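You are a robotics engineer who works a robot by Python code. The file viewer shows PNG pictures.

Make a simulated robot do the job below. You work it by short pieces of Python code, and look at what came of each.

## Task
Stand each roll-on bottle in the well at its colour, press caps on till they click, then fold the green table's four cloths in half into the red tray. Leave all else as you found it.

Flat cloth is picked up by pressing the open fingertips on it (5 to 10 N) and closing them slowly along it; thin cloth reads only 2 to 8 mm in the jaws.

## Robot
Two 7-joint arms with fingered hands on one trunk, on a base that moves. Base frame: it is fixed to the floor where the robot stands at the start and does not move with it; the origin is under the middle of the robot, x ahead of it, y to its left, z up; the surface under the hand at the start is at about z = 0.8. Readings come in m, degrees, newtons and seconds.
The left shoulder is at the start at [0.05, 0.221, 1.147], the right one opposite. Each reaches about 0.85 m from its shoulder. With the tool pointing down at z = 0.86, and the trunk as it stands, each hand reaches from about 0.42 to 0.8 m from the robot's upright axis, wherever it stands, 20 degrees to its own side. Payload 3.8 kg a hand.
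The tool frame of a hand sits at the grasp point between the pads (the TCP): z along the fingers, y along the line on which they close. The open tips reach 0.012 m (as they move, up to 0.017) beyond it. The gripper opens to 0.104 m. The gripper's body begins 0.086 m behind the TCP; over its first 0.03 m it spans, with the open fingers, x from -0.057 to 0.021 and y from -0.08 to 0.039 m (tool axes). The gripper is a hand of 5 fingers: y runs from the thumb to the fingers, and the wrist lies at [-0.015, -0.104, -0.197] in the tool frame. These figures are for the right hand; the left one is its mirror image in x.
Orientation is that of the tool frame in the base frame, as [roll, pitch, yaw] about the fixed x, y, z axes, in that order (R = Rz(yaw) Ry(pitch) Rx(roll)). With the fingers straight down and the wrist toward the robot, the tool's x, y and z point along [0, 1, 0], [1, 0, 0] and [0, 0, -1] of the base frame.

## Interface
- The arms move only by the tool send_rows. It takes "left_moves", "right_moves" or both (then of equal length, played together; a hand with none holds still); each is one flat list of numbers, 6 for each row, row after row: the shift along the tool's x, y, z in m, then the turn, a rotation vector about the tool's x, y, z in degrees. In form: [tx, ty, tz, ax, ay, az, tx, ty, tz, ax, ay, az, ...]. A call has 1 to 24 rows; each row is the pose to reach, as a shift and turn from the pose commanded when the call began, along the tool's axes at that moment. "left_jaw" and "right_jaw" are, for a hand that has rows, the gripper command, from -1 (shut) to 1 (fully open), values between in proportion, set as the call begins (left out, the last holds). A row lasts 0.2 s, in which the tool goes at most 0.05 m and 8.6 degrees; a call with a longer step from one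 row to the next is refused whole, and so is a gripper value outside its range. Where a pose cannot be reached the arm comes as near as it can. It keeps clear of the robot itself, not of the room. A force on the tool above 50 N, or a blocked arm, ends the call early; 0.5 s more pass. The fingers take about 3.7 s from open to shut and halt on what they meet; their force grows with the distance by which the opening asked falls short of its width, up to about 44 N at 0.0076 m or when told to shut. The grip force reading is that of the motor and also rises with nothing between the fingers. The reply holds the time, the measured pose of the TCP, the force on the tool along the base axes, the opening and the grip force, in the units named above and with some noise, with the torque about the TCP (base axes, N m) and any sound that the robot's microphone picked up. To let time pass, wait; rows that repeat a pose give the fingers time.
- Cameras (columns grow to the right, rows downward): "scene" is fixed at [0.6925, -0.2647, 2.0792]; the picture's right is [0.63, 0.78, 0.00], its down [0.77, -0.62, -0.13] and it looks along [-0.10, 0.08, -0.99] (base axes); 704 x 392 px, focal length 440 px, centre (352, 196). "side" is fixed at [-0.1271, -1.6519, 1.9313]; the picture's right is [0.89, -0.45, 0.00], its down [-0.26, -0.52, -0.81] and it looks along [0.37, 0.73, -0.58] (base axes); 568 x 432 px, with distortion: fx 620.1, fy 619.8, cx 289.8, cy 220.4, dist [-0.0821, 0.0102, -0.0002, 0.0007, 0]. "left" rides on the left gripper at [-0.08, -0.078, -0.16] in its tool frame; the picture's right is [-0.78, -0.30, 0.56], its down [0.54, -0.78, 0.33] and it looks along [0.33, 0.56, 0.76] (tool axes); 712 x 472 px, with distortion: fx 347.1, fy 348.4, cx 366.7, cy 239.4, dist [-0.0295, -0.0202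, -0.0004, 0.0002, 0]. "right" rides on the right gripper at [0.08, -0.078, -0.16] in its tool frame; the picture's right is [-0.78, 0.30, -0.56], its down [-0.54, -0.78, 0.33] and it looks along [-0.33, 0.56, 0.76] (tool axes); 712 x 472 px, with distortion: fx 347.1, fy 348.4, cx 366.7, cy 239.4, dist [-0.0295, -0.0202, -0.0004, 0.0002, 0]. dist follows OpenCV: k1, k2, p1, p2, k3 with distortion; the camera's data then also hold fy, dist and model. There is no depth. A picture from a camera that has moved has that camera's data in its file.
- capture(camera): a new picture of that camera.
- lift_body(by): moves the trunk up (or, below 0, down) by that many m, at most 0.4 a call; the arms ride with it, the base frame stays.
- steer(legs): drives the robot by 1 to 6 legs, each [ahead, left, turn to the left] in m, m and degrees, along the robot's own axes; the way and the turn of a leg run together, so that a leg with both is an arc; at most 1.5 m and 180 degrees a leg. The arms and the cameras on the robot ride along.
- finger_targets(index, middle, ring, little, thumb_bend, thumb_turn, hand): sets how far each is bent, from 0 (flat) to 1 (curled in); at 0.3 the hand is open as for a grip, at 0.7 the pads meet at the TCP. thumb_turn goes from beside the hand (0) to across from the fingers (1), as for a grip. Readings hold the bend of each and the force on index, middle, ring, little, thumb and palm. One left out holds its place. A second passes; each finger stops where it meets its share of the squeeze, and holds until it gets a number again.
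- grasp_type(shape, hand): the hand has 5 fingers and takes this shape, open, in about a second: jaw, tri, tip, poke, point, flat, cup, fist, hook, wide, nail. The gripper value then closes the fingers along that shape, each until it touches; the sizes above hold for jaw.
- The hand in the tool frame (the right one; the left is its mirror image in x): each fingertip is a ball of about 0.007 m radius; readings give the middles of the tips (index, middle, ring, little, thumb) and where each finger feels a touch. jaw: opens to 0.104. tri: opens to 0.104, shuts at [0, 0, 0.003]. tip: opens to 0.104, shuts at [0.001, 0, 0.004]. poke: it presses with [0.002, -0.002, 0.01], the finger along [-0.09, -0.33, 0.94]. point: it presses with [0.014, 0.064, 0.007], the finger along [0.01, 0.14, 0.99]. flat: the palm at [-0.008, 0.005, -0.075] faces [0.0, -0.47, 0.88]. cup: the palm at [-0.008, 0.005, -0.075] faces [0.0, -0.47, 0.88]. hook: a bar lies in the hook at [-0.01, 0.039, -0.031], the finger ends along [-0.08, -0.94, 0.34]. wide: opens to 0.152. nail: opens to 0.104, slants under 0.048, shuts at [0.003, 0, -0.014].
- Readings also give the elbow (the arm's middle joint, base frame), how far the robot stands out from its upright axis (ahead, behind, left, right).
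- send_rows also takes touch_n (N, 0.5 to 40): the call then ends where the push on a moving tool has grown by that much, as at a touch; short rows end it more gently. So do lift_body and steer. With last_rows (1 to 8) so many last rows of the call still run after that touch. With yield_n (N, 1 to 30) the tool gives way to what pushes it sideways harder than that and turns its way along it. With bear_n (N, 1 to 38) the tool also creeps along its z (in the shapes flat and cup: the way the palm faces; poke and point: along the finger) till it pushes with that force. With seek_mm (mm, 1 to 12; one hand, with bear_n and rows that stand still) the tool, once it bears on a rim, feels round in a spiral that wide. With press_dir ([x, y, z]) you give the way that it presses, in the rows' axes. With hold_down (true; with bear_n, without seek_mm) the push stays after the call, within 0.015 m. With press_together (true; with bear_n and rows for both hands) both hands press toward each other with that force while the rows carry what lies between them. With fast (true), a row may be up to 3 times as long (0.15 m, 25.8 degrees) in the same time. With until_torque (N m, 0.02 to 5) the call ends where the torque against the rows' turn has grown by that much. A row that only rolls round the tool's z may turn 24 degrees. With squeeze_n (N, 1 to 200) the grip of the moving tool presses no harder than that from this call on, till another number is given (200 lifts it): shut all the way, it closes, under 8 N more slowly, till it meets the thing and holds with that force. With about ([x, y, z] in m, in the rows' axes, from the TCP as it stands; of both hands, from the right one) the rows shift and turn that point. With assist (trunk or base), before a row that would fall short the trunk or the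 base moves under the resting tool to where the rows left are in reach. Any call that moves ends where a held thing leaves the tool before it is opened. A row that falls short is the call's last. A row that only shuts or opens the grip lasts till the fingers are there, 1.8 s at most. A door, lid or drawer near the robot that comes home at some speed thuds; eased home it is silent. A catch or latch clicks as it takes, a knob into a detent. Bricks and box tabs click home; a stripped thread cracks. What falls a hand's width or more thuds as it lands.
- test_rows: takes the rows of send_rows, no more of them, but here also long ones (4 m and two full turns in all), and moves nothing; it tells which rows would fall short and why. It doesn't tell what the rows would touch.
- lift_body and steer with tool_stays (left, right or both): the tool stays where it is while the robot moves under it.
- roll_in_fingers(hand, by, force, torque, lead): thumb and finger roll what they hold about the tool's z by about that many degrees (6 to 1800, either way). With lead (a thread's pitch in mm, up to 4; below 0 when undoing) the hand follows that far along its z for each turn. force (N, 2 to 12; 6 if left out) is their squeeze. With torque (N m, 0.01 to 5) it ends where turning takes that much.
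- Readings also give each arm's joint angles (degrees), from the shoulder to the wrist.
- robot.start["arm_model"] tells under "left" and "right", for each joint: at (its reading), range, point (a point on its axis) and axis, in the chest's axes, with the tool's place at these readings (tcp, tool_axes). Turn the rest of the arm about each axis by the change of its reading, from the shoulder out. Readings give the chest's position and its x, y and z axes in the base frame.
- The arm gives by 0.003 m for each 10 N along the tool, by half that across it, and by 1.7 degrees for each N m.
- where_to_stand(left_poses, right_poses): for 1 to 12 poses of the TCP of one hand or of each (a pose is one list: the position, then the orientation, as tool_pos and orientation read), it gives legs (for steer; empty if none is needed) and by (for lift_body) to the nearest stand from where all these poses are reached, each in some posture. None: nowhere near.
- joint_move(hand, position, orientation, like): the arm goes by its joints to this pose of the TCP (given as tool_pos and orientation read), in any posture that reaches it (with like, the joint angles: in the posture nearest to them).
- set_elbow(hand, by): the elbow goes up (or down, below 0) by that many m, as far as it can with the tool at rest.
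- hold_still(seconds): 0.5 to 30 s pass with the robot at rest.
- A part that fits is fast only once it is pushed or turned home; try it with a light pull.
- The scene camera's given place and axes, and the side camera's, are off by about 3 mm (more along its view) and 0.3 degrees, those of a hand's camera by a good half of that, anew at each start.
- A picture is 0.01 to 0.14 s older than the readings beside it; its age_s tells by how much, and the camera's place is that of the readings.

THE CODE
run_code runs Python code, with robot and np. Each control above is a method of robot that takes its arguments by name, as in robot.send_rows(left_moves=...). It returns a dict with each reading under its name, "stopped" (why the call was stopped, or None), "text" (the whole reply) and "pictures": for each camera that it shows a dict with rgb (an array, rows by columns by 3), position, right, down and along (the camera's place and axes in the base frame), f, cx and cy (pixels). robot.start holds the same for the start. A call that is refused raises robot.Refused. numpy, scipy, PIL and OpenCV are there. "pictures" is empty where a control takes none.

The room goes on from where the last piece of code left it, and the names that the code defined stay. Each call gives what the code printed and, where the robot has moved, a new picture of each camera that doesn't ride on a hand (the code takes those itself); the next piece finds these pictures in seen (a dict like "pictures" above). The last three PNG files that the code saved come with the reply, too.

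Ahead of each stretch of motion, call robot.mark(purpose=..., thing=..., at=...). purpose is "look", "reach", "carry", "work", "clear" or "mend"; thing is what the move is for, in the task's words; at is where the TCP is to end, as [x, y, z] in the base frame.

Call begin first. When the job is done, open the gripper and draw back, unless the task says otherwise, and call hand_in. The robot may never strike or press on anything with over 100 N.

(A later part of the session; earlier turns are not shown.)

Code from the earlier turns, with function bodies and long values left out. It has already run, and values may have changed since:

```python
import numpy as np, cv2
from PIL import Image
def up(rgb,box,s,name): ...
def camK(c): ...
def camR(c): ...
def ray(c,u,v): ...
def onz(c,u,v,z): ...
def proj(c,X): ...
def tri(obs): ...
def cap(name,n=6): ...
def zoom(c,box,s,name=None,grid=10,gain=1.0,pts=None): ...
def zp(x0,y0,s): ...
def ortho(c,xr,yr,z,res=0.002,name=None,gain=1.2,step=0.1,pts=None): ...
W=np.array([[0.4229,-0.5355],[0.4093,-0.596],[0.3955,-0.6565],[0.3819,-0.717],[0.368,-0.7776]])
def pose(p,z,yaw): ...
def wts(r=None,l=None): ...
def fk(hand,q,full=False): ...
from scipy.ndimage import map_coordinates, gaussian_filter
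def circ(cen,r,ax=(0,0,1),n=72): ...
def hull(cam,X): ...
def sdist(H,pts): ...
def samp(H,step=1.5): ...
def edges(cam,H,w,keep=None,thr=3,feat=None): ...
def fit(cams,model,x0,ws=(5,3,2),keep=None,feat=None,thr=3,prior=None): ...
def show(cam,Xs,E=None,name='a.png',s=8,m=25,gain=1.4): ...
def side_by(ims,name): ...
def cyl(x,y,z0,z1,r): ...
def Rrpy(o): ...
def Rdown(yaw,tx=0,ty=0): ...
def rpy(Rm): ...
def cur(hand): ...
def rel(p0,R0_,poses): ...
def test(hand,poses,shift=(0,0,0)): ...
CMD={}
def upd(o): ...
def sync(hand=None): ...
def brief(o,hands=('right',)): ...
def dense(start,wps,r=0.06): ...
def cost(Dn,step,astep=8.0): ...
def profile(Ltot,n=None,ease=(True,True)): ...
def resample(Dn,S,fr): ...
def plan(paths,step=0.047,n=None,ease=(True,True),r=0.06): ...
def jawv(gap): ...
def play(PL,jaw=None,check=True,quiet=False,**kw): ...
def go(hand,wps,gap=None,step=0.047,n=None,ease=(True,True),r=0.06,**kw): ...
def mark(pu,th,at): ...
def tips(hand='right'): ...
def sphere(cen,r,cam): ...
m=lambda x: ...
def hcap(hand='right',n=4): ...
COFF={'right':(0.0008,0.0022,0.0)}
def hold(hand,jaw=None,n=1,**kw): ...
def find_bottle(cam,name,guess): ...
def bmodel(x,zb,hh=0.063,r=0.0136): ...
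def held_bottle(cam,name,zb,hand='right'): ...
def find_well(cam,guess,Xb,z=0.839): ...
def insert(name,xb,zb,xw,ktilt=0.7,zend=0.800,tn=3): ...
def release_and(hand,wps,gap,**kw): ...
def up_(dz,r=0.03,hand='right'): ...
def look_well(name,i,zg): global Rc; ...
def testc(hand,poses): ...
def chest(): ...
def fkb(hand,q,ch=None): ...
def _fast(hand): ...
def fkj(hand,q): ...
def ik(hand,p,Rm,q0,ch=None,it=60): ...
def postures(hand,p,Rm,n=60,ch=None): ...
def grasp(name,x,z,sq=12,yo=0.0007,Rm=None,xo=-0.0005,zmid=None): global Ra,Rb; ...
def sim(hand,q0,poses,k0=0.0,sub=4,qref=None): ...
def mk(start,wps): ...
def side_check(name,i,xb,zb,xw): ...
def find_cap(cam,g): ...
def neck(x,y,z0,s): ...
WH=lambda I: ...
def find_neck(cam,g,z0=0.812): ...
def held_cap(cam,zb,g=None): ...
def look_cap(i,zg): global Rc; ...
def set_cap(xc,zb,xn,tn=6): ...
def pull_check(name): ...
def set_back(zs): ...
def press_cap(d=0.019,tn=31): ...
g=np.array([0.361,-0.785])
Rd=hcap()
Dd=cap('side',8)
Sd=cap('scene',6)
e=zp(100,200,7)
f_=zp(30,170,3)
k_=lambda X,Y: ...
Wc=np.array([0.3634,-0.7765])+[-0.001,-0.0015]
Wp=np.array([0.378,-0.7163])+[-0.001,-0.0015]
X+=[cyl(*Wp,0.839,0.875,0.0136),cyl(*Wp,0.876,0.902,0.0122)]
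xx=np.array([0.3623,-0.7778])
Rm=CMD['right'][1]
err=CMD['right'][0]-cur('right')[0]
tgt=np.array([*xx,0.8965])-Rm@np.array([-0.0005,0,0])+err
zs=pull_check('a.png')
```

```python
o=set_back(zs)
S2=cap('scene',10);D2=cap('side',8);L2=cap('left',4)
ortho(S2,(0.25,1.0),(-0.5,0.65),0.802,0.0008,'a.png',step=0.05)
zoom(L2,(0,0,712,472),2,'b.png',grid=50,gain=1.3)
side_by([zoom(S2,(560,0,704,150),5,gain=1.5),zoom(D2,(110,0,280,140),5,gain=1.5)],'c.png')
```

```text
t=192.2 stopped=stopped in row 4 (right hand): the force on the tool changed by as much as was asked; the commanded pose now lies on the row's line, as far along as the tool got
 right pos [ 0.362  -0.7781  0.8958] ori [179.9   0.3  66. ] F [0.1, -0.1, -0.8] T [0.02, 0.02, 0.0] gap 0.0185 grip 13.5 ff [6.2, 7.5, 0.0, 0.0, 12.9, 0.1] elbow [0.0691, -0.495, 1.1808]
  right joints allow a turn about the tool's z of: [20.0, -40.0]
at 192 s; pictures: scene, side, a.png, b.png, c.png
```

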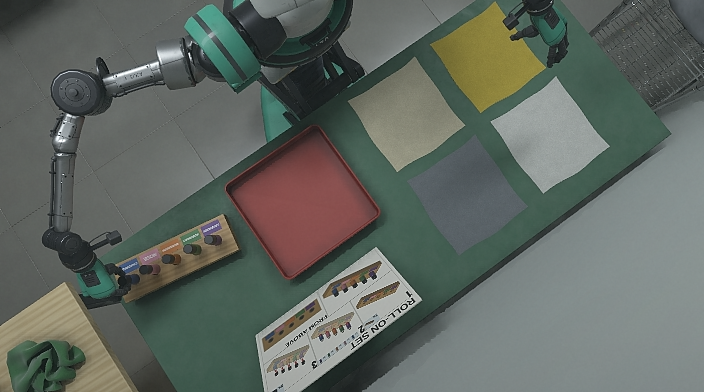

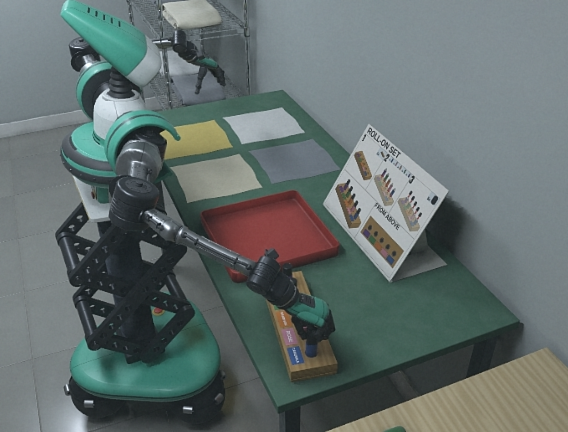

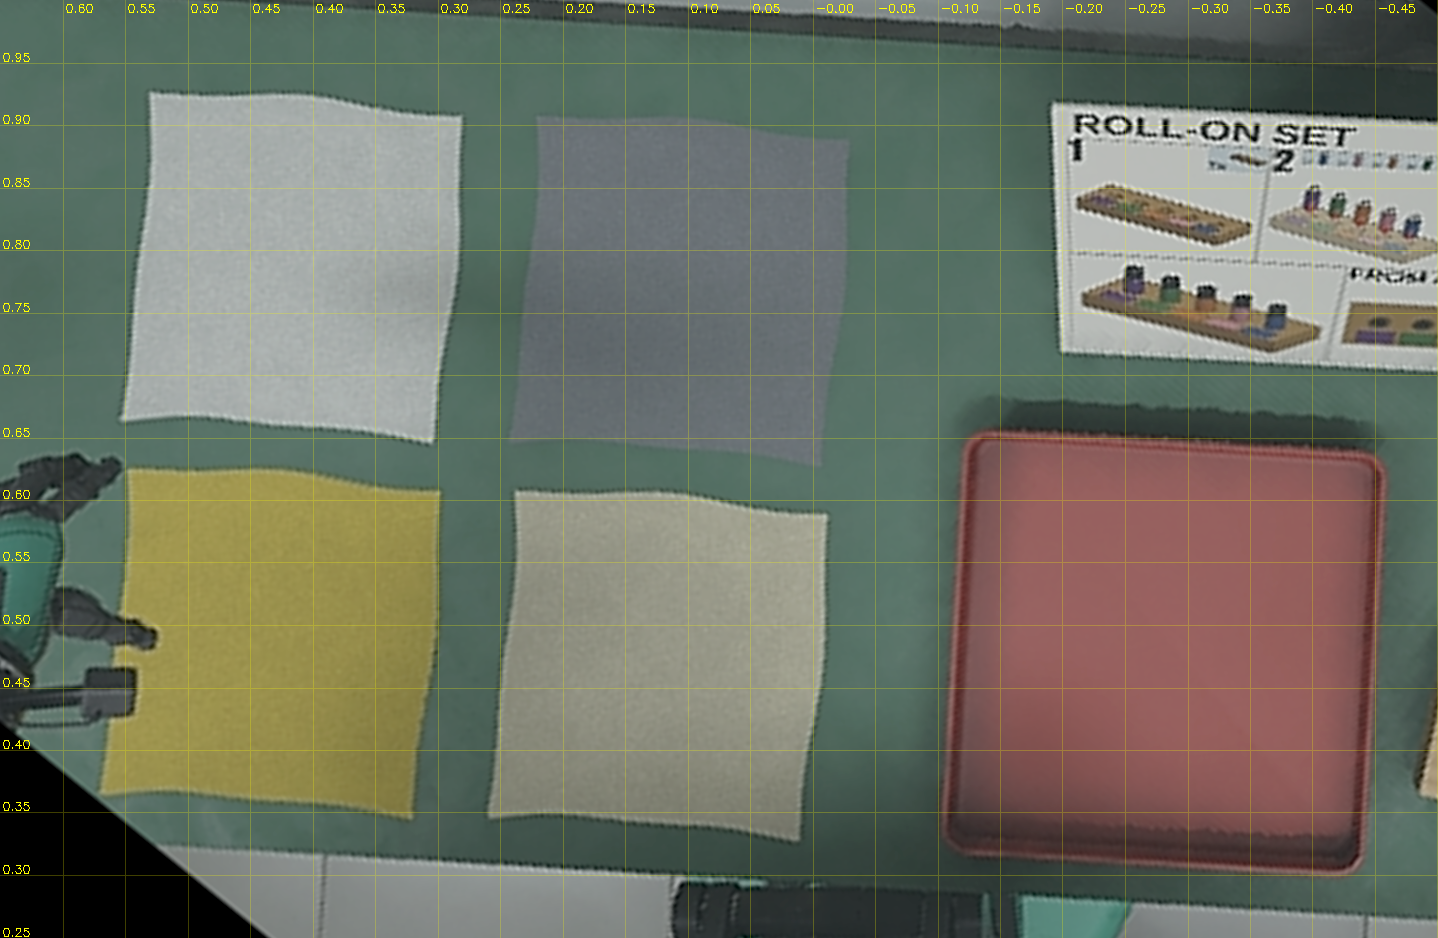

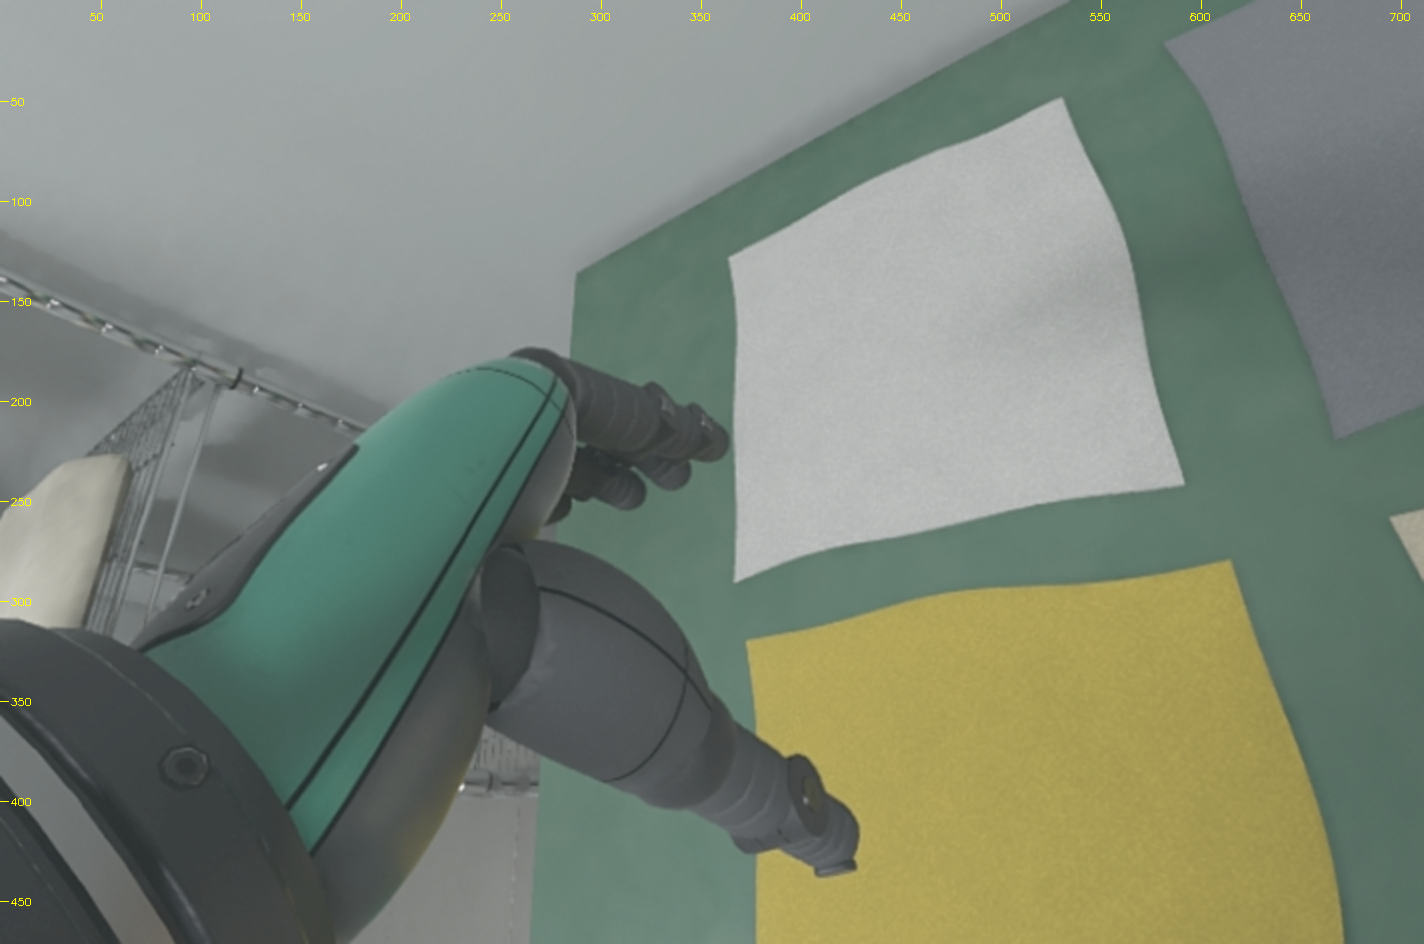

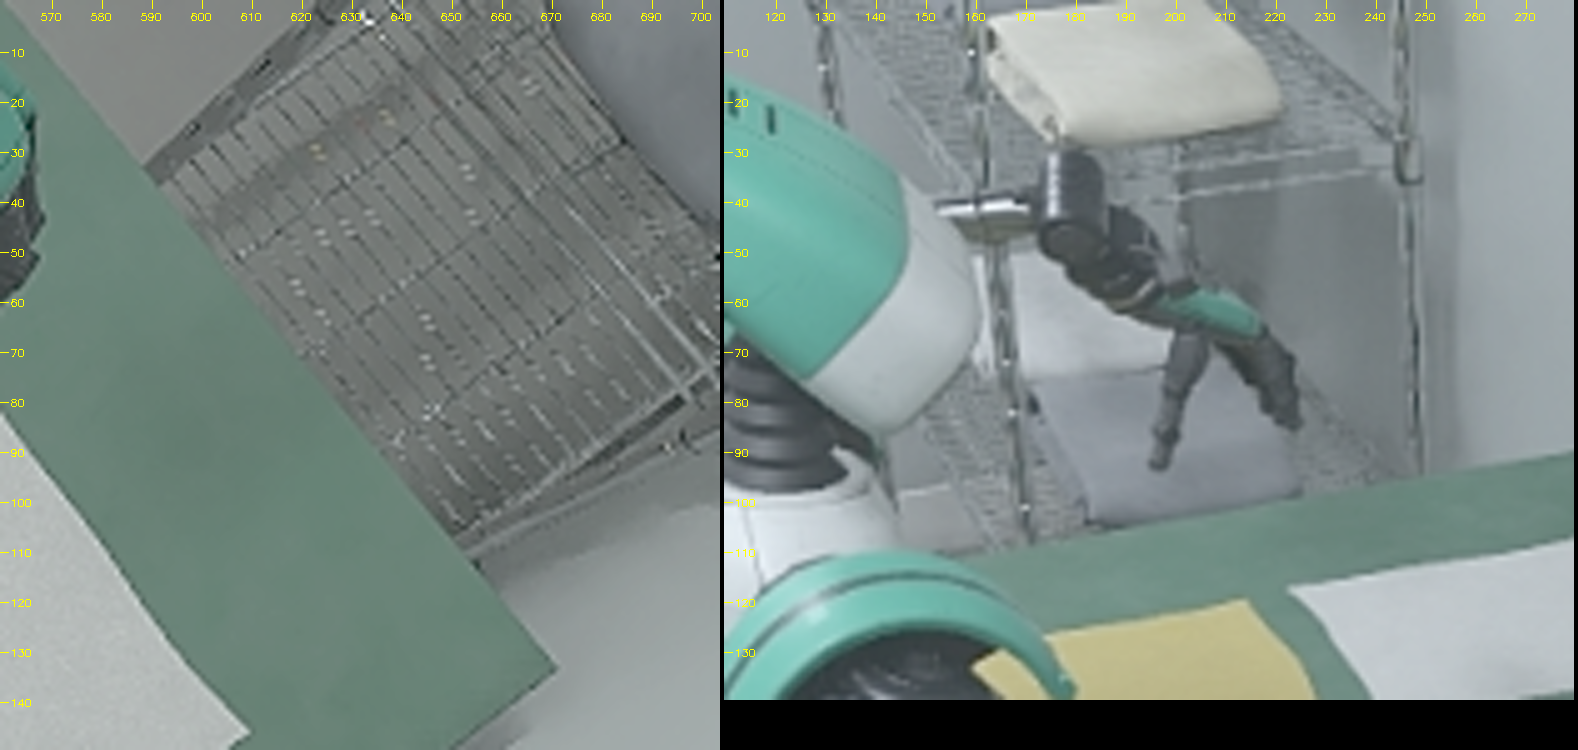

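```python
o_=lambda c_,r_:np.array([1.0-r_*0.0008,0.65-c_*0.0008])
CL=dict(cream=dict(FL=o_(515,491),FR=o_(828,514),NR=o_(799,840),NL=o_(488,817)),
 yellow=dict(FL=o_(128,468),FR=o_(440,491),NR=o_(412,819),NL=o_(101,793)),
 grey=dict(NL=o_(510,441),NR=o_(821,466),FR=o_(850,139),FL=o_(538,116)),
 white=dict(NL=o_(121,421),NR=o_(433,443),FR=o_(462,115),FL=o_(150,92)))
for u in (165,247):
    oo,dd=ray(D2,u,70); 
    for X in (0.6,1.0): print(u,X,oo+dd*(X-oo[0])/dd[0])
def test2(PLs,shift=(0,0,0)):
    args={h_+'_moves':rel(*CMD[h_],[(np.array(w[0])-np.array(shift),w[1]) for w in PLs[h_]]) for h_ in PLs}
    return ' || '.join(l for l in robot.test_rows(**args)['text'].split('\n') if 'fingertips' not in l)
sync('left')
for sh in [(0,0,0),(-0.09,0.1,0)]:
  for dy in (10,15):
    Rr,Rl=Rdown(85.4+dy),Rdown(85.4-dy)
    pr,pl=np.array([0.548,0.016]),np.array([0.562,0.216])
    PLs={'right':[up_(0.07),(np.array([0.6,-0.42,0.97])+sh,Rdown(80)),([*pr,0.92],Rr),([*pr,0.81],Rr),([*pr,0.95],Rr),([*(pr+[0.04,0]),1.08],Rr)],
         'left':[(CMD['left'][0]+sh,CMD['left'][1]),(np.array([0.6,0.3,0.97])+sh,Rdown(90)),([*pl,0.92],Rl),([*pl,0.81],Rl),([*pl,0.95],Rl),([*(pl+[0.04,0]),1.08],Rl)]}
    PLs['right'][0]=(PLs['right'][0][0]+sh,PLs['right'][0][1])
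    print(sh,dy,test2(PLs,sh))
```

```text
165 0.6 [0.6    1.1234 0.8149]
165 1.0 [1.     2.6502 0.2008]
247 0.6 [0.6    0.1026 1.1762]
247 1.0 [1.     1.0677 0.7609]
(0, 0, 0) 10 every row is in reach
(0, 0, 0) 15 every row is in reach
(-0.09, 0.1, 0) 10 every row is in reach
(-0.09, 0.1, 0) 15 every row is in reach
at 192 s; pictures: scene, side
```

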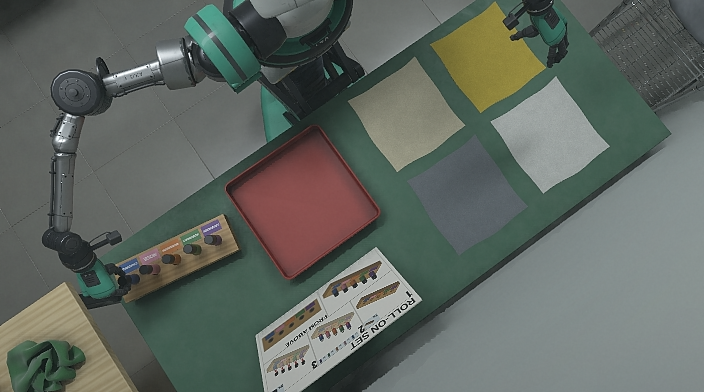

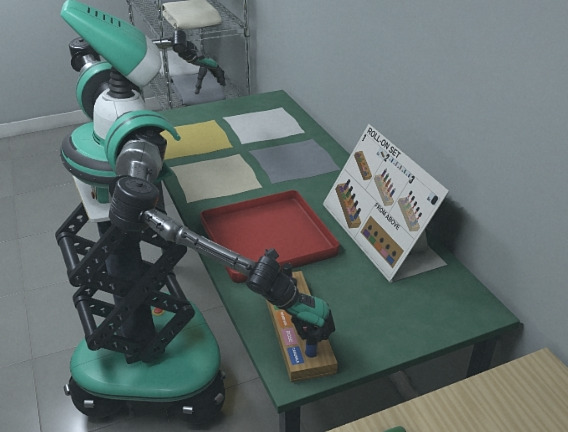

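```python
im=ortho(L2,(0.5,0.95),(0.26,0.58),0.802,0.0004,None,step=0,gain=1.0).astype(float)
gch=im[...,0]
def prof(gch,rows,c0,c1,sign):
    out=[]
    for r_ in rows:
        v=gch[r_-1:r_+2,c0:c1].mean(0); dv=sign*np.diff(gaussian_filter(v,1.5)); j=dv.argmax(); w_=np.maximum(dv[max(j-6,0):j+7]-0.4*dv[j],0)
        out.append(c0+(w_*np.arange(max(j-6,0),max(j-6,0)+len(w_))).sum()/w_.sum())
    return np.array(out)
cols=np.arange(85,690); e1=prof(gch.T,cols,780,900,1)
cols2=np.arange(75,680); e2=prof(gch.T,cols2,680,790,-1)
can=np.full((800,1300,3),255,np.uint8)
for e_,cc,y0 in ((e1,cols,200),(e2,cols2,550)):
    dd=e_-np.polyval(np.polyfit(cc,e_,1),cc)
    cv2.polylines(can,[np.stack([(cc-70)*2,y0+dd*18],1).astype(np.int32)],False,(0,0,0),1)
for k in range(0,1300,50): cv2.line(can,(k,0),(k,10),(255,0,0))
Image.fromarray(can).save('a.png')
```

```text
at 192 s; pictures: a.png
```

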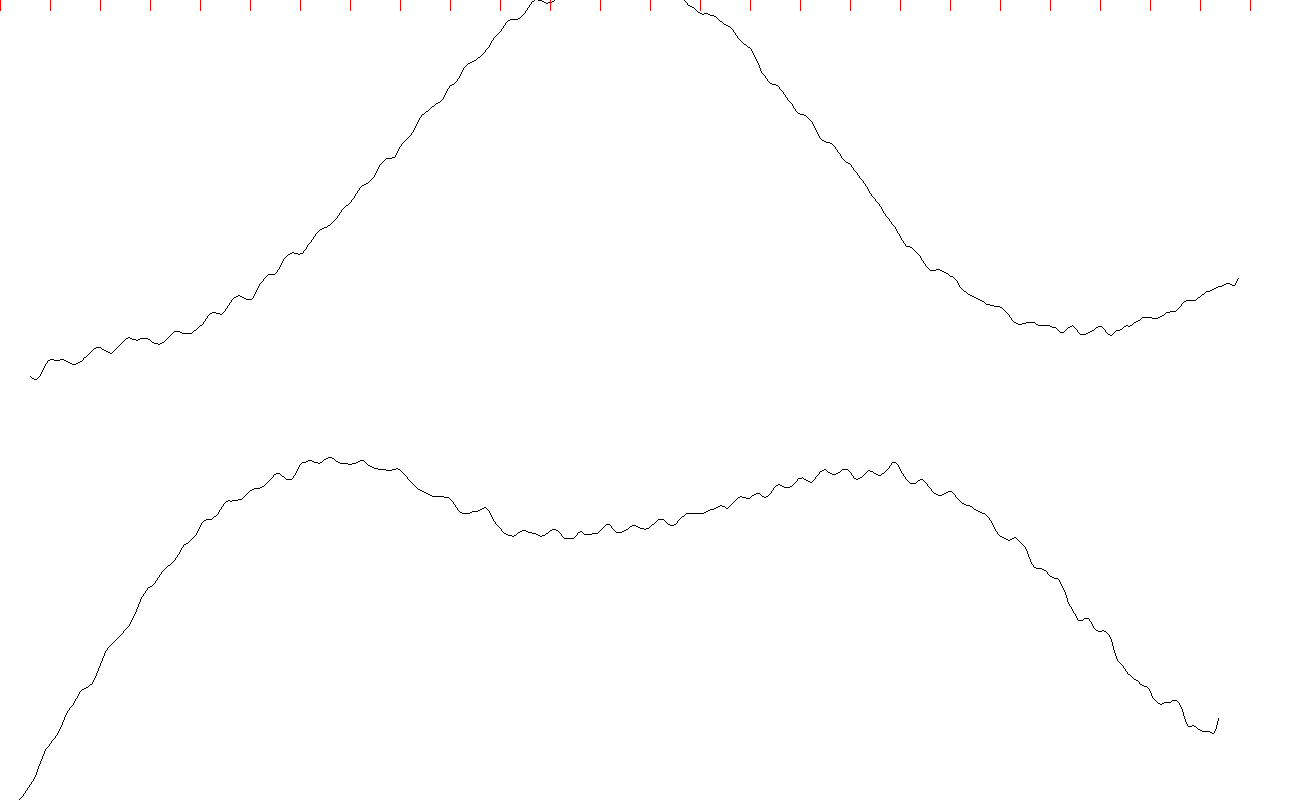

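```python
def pinch_pts(c,edge,ins=0.040,lat=0.026):
    a_,b_=(c['FR'],c['FL']) if edge=='F' else (c['NR'],c['NL'])
    a2,b2=(c['NR'],c['NL']) if edge=='F' else (c['FR'],c['FL'])
    u=(b_-a_)/np.linalg.norm(b_-a_)
    va=(a2-a_)/np.linalg.norm(a2-a_); vb=(b2-b_)/np.linalg.norm(b2-b_)
    return a_+u*lat+va*ins, b_-u*lat+vb*ins, np.degrees(np.arctan2(u[1],u[0]))
pr,pl,yw=pinch_pts(CL['cream'],'F');print(pr,pl,yw)
DY=10
Rr,Rl=Rdown(yw+DY),Rdown(yw-DY)
mark('reach','cream cloth',[*pl,0.865])
upd(robot.grasp_type(shape='tri',hand='left'));sync('left')
PL=plan({'right':[up_(0.06),([0.6,-0.44,0.96],Rdown(80),0.15),([0.59,-0.04,0.92],Rr,0.06),([*pr,0.88],Rr,0.01),([*pr,0.86],Rr)],'left':[([*(pl+[0.01,0.03]),0.93],Rl,0.04),([*pl,0.86],Rl)]},step=0.0495)
for h_ in PL: PL[h_]=[CMD[h_]]+PL[h_]
mark('reach','cream cloth',[*pr,0.86])
o=play(PL,{'right':jawv(0.05),'left':jawv(0.05)})
Rh=hcap('right');Lh=hcap('left')
def tipview(cam,hand,box,s=3):
    T=tips(hand); pts=np.vstack([proj(cam,sphere(T[i],0.007,cam)) for i in (0,1,4)]+[proj(cam,circ([*T[i][:2],0.802],0.007,n=24)) for i in (0,1,4)])
    return zoom(cam,box,s,gain=1.3,pts=pts,grid=20)
side_by([tipview(Lh,'left',(250,180,520,440)),tipview(Rh,'right',(200,180,470,440))],'a.png')
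```

```text
[0.5509 0.0171] [0.5654 0.2154] 85.79732049628065
t=199.4 stopped=None
 right pos [0.5502 0.0184 0.864 ] ori [179.9  -0.1  95.7] F [0.1, 0.1, -0.3] T [0.0, -0.01, 0.0] gap 0.0498 grip 0.1 ff [0.0, 0.0, 0.1, 0.1, 0.0, 0.0] elbow [0.3911, -0.322, 0.9831]
 left pos [0.5656 0.2154 0.8607] ori [179.8  -0.1  75.9] F [0.5, -0.3, 0.3] T [0.04, 0.07, 0.01] gap 0.0490 grip 0.0 ff [0.0, 0.1, 0.1, 0.0, 0.0, 0.1] elbow [0.2471, 0.498, 1.0891]
  left joints allow a turn about the tool's z of: [210.0, -120.0] | right joints allow a turn about the tool's z of: [90.0, -240.0]
at 199 s; pictures: scene, side, a.png
```

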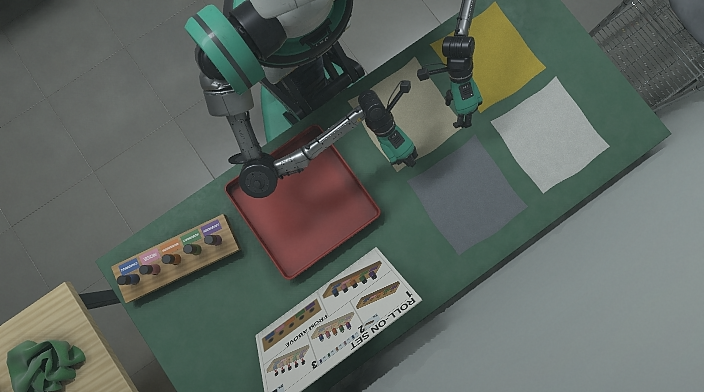

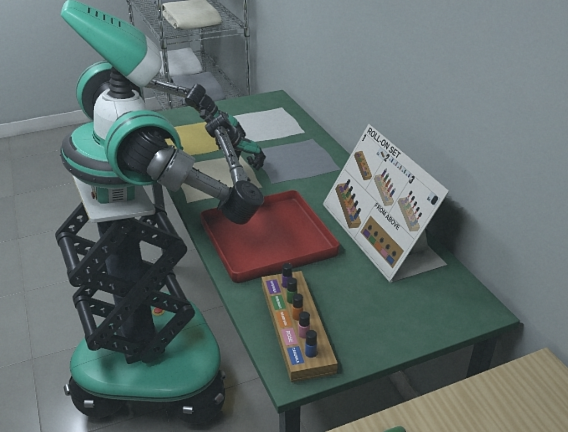

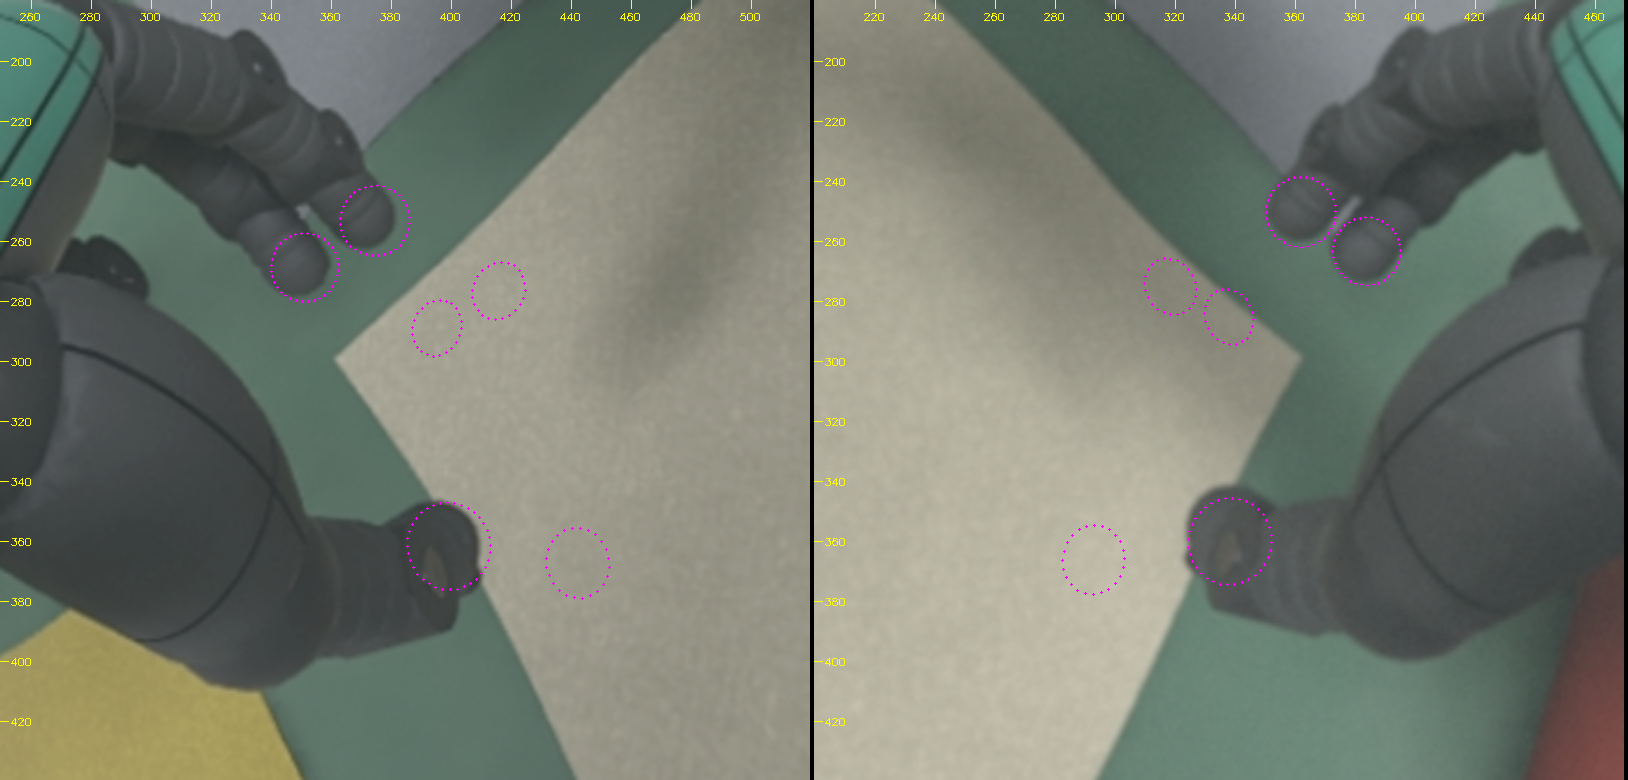

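```python
COFF['left']=(0.0019,0.0005,0.0)
BOTH=('left','right')
def both_err(): return {h_:CMD[h_][0]-cur(h_)[0] for h_ in BOTH}
def hold2(n=1,jaw=None,**kw):
    return play({h_:[CMD[h_]]*n for h_ in BOTH},None if jaw is None else {h_:jaw for h_ in BOTH},check=False,**kw)
def handviews(name,box_l=(200,120,600,460),box_r=(130,120,530,460),s=2,gain=1.3):
    global Lh,Rh
    Lh=hcap('left',3);Rh=hcap('right',3)
    side_by([zoom(Lh,box_l,s,gain=gain,grid=50),zoom(Rh,box_r,s,gain=gain,grid=50)],name)
er=both_err()
T_={'right':np.array([pr[0]-0.003,pr[1],0.818]),'left':np.array([pl[0]+0.001,pl[1],0.818])}
mark('reach','cream cloth',T_['right'])
o=play(plan({h_:[(T_[h_]+er[h_],CMD[h_][1])] for h_ in BOTH},step=0.02))
mark('work','cream cloth',T_['right']-[0,0,0.006])
o=hold2(4,bear_n=7)
handviews('a.png')
o=hold2(4,jaw=-1,bear_n=7,squeeze_n=15)
print(o['left_fingertips'],o['right_fingertips'])
handviews('b.png')
```

```text
t=200.8 stopped=None
 left pos [0.5663 0.2161 0.8174] ori [179.8  -0.1  75.9] F [0.1, 0.0, 0.2] T [0.01, 0.02, -0.01] gap 0.0490 grip 0.1 ff [0.0, 0.1, 0.0, 0.1, 0.1, 0.0] elbow [0.2499, 0.4952, 1.0769]
 right pos [0.5476 0.0174 0.8183] ori [180.   -0.2  95.8] F [0.0, 0.1, -0.1] T [-0.02, 0.0, -0.01] gap 0.0498 grip 0.1 ff [0.0, 0.0, 0.0, 0.1, 0.1, 0.1] elbow [0.376, -0.3268, 0.9679]
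  left joints allow a turn about the tool's z of: [210.0, -120.0] | right joints allow a turn about the tool's z of: [90.0, -240.0]
t=202.1 stopped=None
 left pos [0.5661 0.2149 0.8122] ori [179.8  -0.1  75.9] F [-0.3, 0.9, 9.9] T [0.06, 0.3, -0.01] gap 0.0508 grip 0.1 ff [0.0, 0.0, 0.0, 0.0, 0.1, 0.0] elbow [0.2511, 0.4929, 1.0741]
 right pos [0.5476 0.0172 0.8088] ori [179.7  -0.2  95.8] F [0.3, -0.5, 3.9] T [-0.02, -0.01, 0.01] gap 0.0500 grip 0.0 ff [0.1, 0.1, 0.0, 0.1, 0.0, 0.0] elbow [0.3731, -0.3281, 0.965]
  left joints allow a turn about the tool's z of: [210.0, -120.0] | right joints allow a turn about the tool's z of: [40.0, -230.0]
t=206.1 stopped=None
 left pos [0.5644 0.215  0.8103] ori [179.8  -0.1  75.8] F [-3.6, -0.3, 8.1] T [0.03, 0.16, 0.0] gap 0.0043 grip 15.1 ff [0.0, 0.1, 0.0, 0.1, 0.0, 0.1] elbow [0.2499, 0.4929, 1.073]
 right pos [0.5475 0.018  0.8064] ori [179.6  -0.3  95.8] F [1.7, 1.0, 7.5] T [-0.03, 0.02, -0.03] gap 0.0060 grip 14.6 ff [0.0, 0.0, 0.1, 0.1, 0.0, 0.0] elbow [0.372, -0.327, 0.9641]
  left joints allow a turn about the tool's z of: [210.0, -120.0] | right joints allow a turn about the tool's z of: [40.0, -230.0]
[[-0.0059, -0.0032, 0.0031], [0.0095, 0.0026, 0.0004], [0.025, -0.0039, -0.0654], [0.0368, -0.006, -0.0706], [0.0008, -0.0099, 0.001]] [[0.007, -0.0028, 0.002], [-0.0091, 0.0106, 0.0023], [-0.0249, -0.0044, -0.0659], [-0.0377, -0.0057, -0.0703], [-0.0033, -0.0059, 0.0002]]
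at 206 s; pictures: scene, side, a.png, b.png
```

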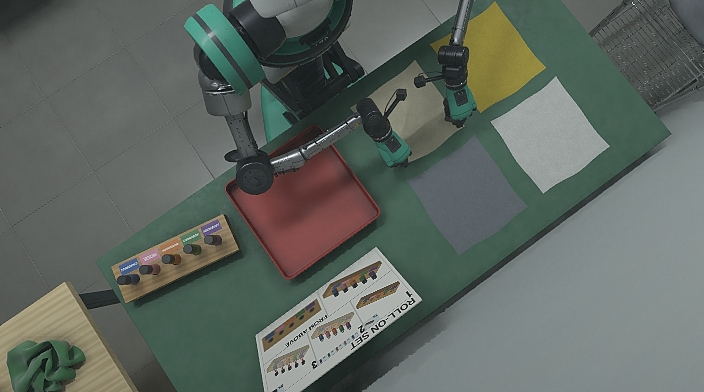

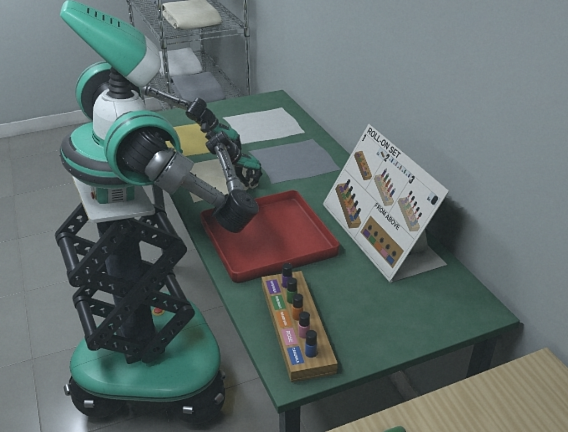

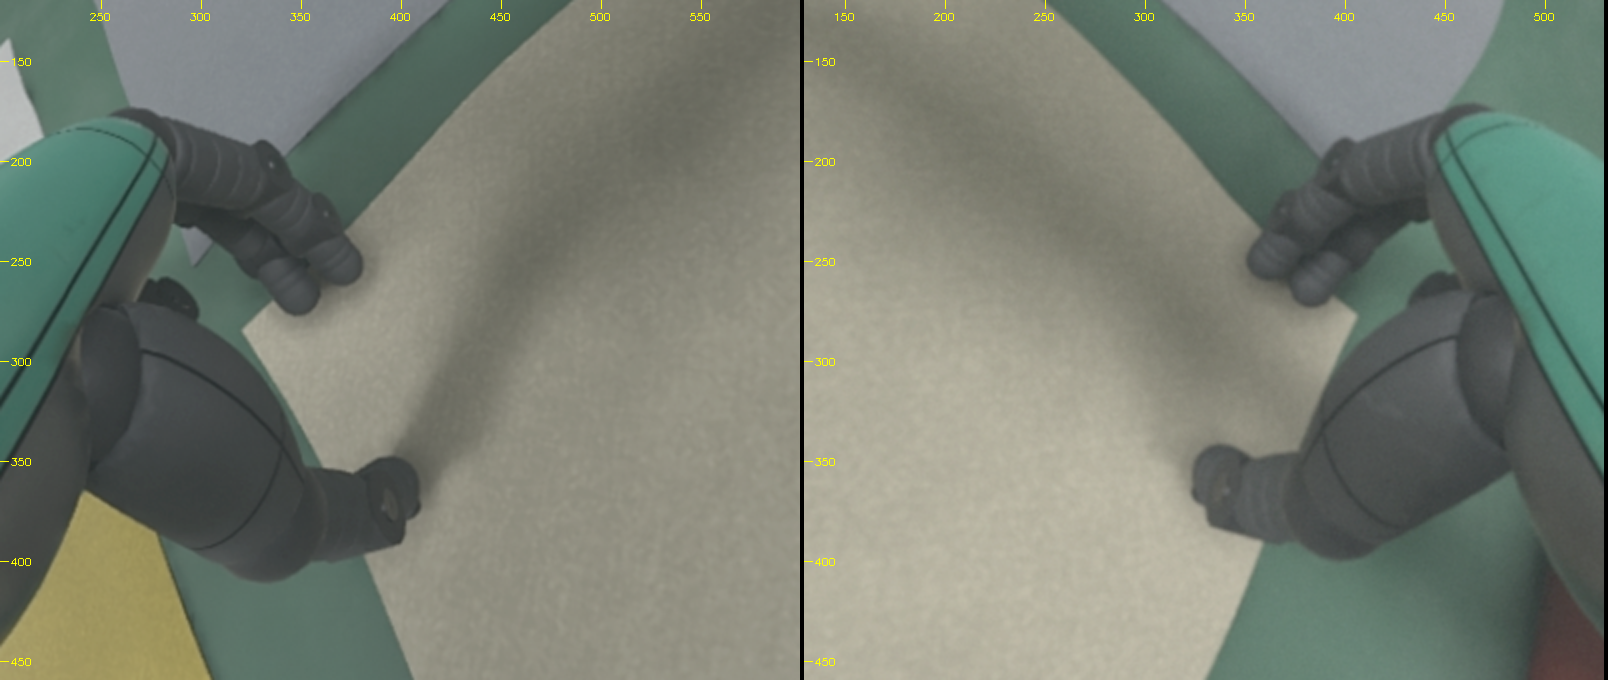

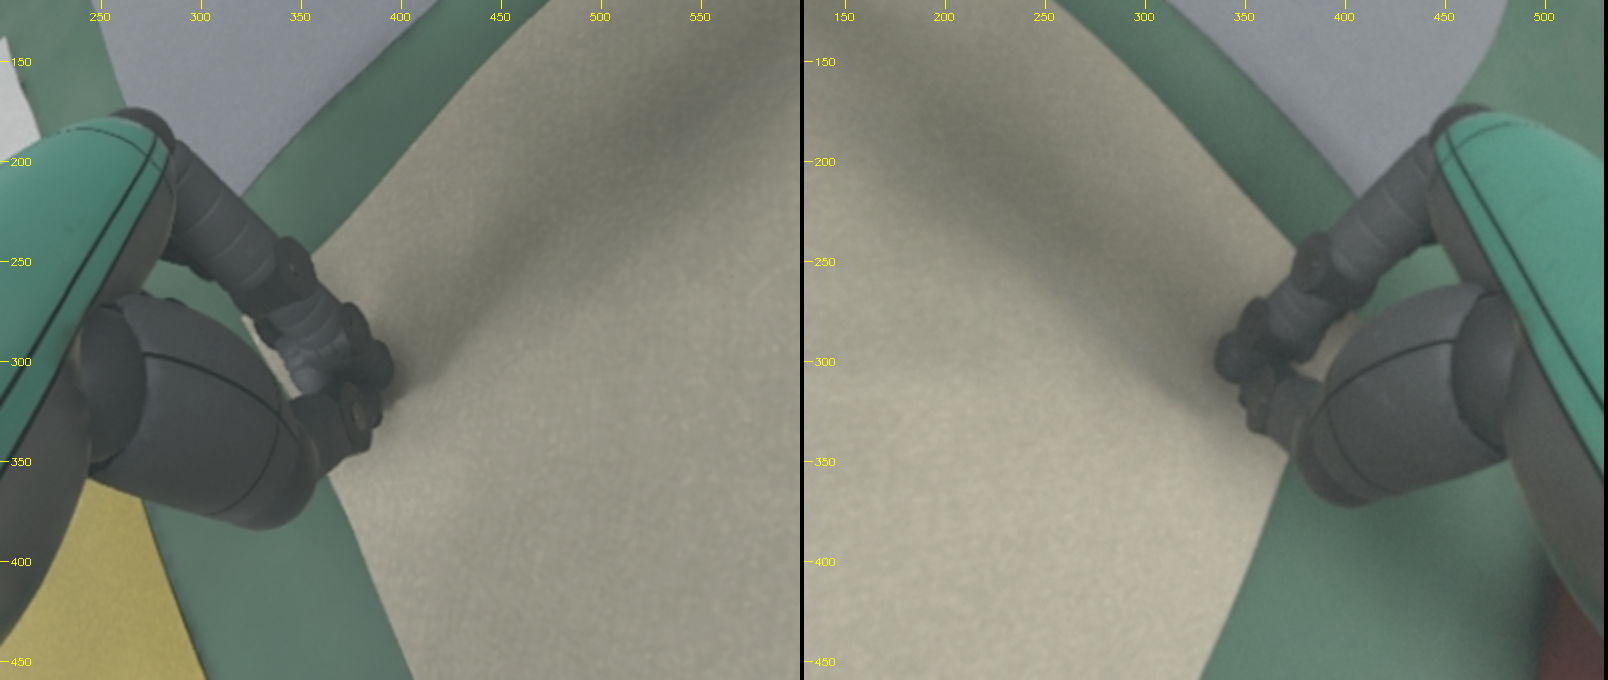

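```python
mark('carry','cream cloth',CMD['right'][0]+[0,0,0.06])
o=play(plan({h_:[(np.array([*CMD[h_][0][:2],0.87]),CMD[h_][1])] for h_ in BOTH},step=0.018))
handviews('a.png')
Dd=cap('side',4); zoom(Dd,(140,90,330,230),6,'b.png',gain=1.3)
```

```text
t=206.8 stopped=stopped in row 3 (left hand): the held thing left the tool; the commanded pose is now the measured one
 left pos [0.5664 0.2154 0.8419] ori [179.7  -0.2  75.9] F [0.2, 0.0, 0.3] T [0.03, 0.04, -0.02] gap 0.0000 grip 1.1 ff [0.0, 0.1, 0.0, 0.0, 0.1, 0.0] elbow [0.2489, 0.497, 1.0841]
 right pos [0.5475 0.017  0.8397] ori [179.9  -0.1  95.8] F [0.1, 0.2, -0.4] T [-0.02, 0.0, -0.01] gap 0.0050 grip 15.1 ff [0.0, 0.1, 0.1, 0.1, 0.0, 0.0] elbow [0.3801, -0.3252, 0.9711]
  left joints allow a turn about the tool's z of: [210.0, -120.0] | right joints allow a turn about the tool's z of: [30.0, -240.0]
at 207 s; pictures: scene, side, a.png, b.png
```

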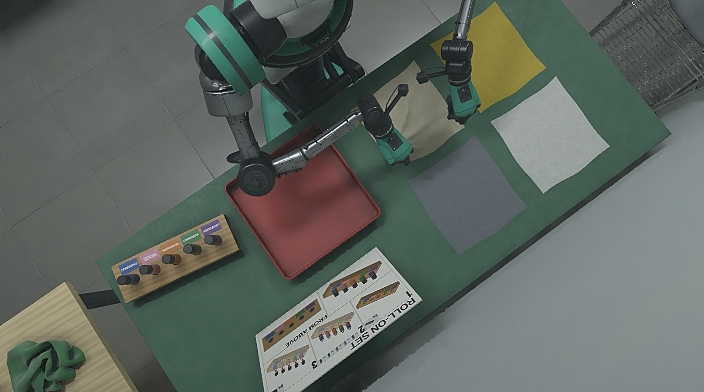

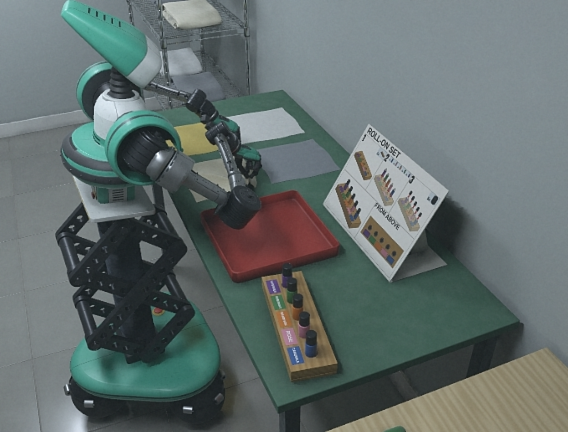

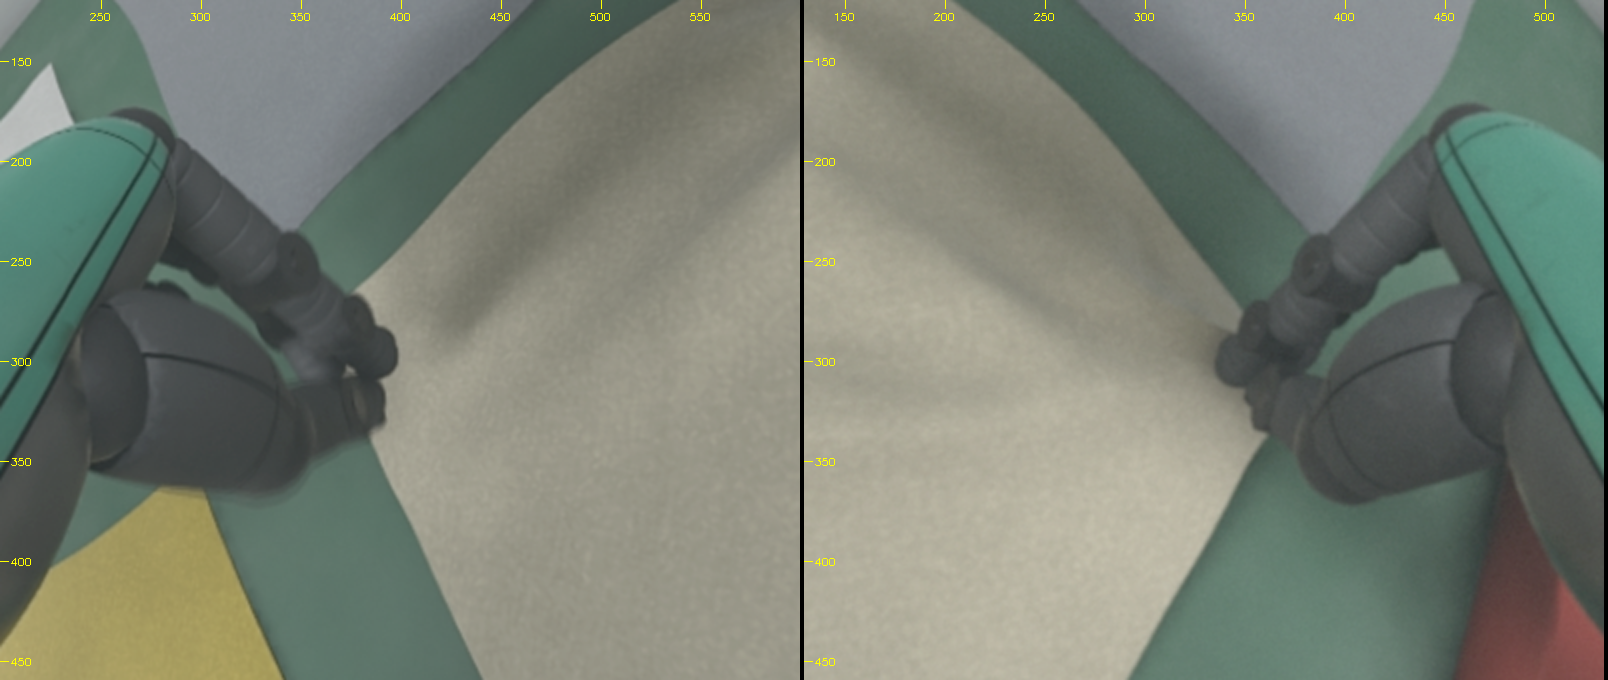

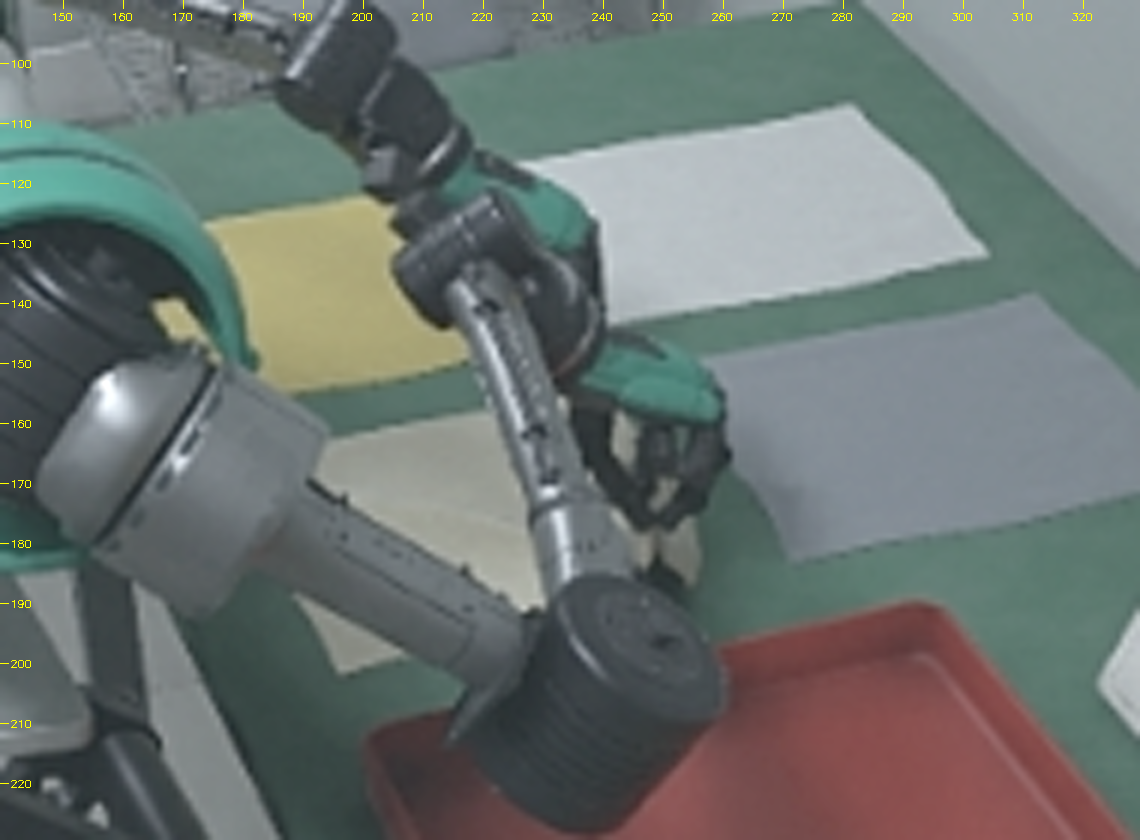

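```python
sync()
Rl=Rdown(yw-DY,3,0)
mark('mend','cream cloth',[*pl,0.83])
o=go('left',[([pl[0],pl[1],0.832],Rl)],gap=0.05,n=8)
print(o['left_fingertips'])
Lh=hcap('left');Image.fromarray(tipview(Lh,'left',(250,120,650,460))).save('a.png')
```

```text
t=208.9 stopped=None
 left pos [0.5654 0.215  0.8324] ori [-177.1    0.1   75.9] F [0.3, 0.1, 0.0] T [0.0, 0.04, -0.02] gap 0.0490 grip 0.1 ff [0.0, 0.0, 0.1, 0.1, 0.0, 0.0] elbow [0.2561, 0.4928, 1.0782]
  left joints allow a turn about the tool's z of: [210.0, -120.0]
[[-0.0089, 0.0313, 0.0043], [0.008, 0.0321, 0.0041], [0.0251, -0.0079, -0.0568], [0.0353, -0.0083, -0.0627], [0.0009, -0.0331, 0.0024]]
at 209 s; pictures: scene, side, a.png
```

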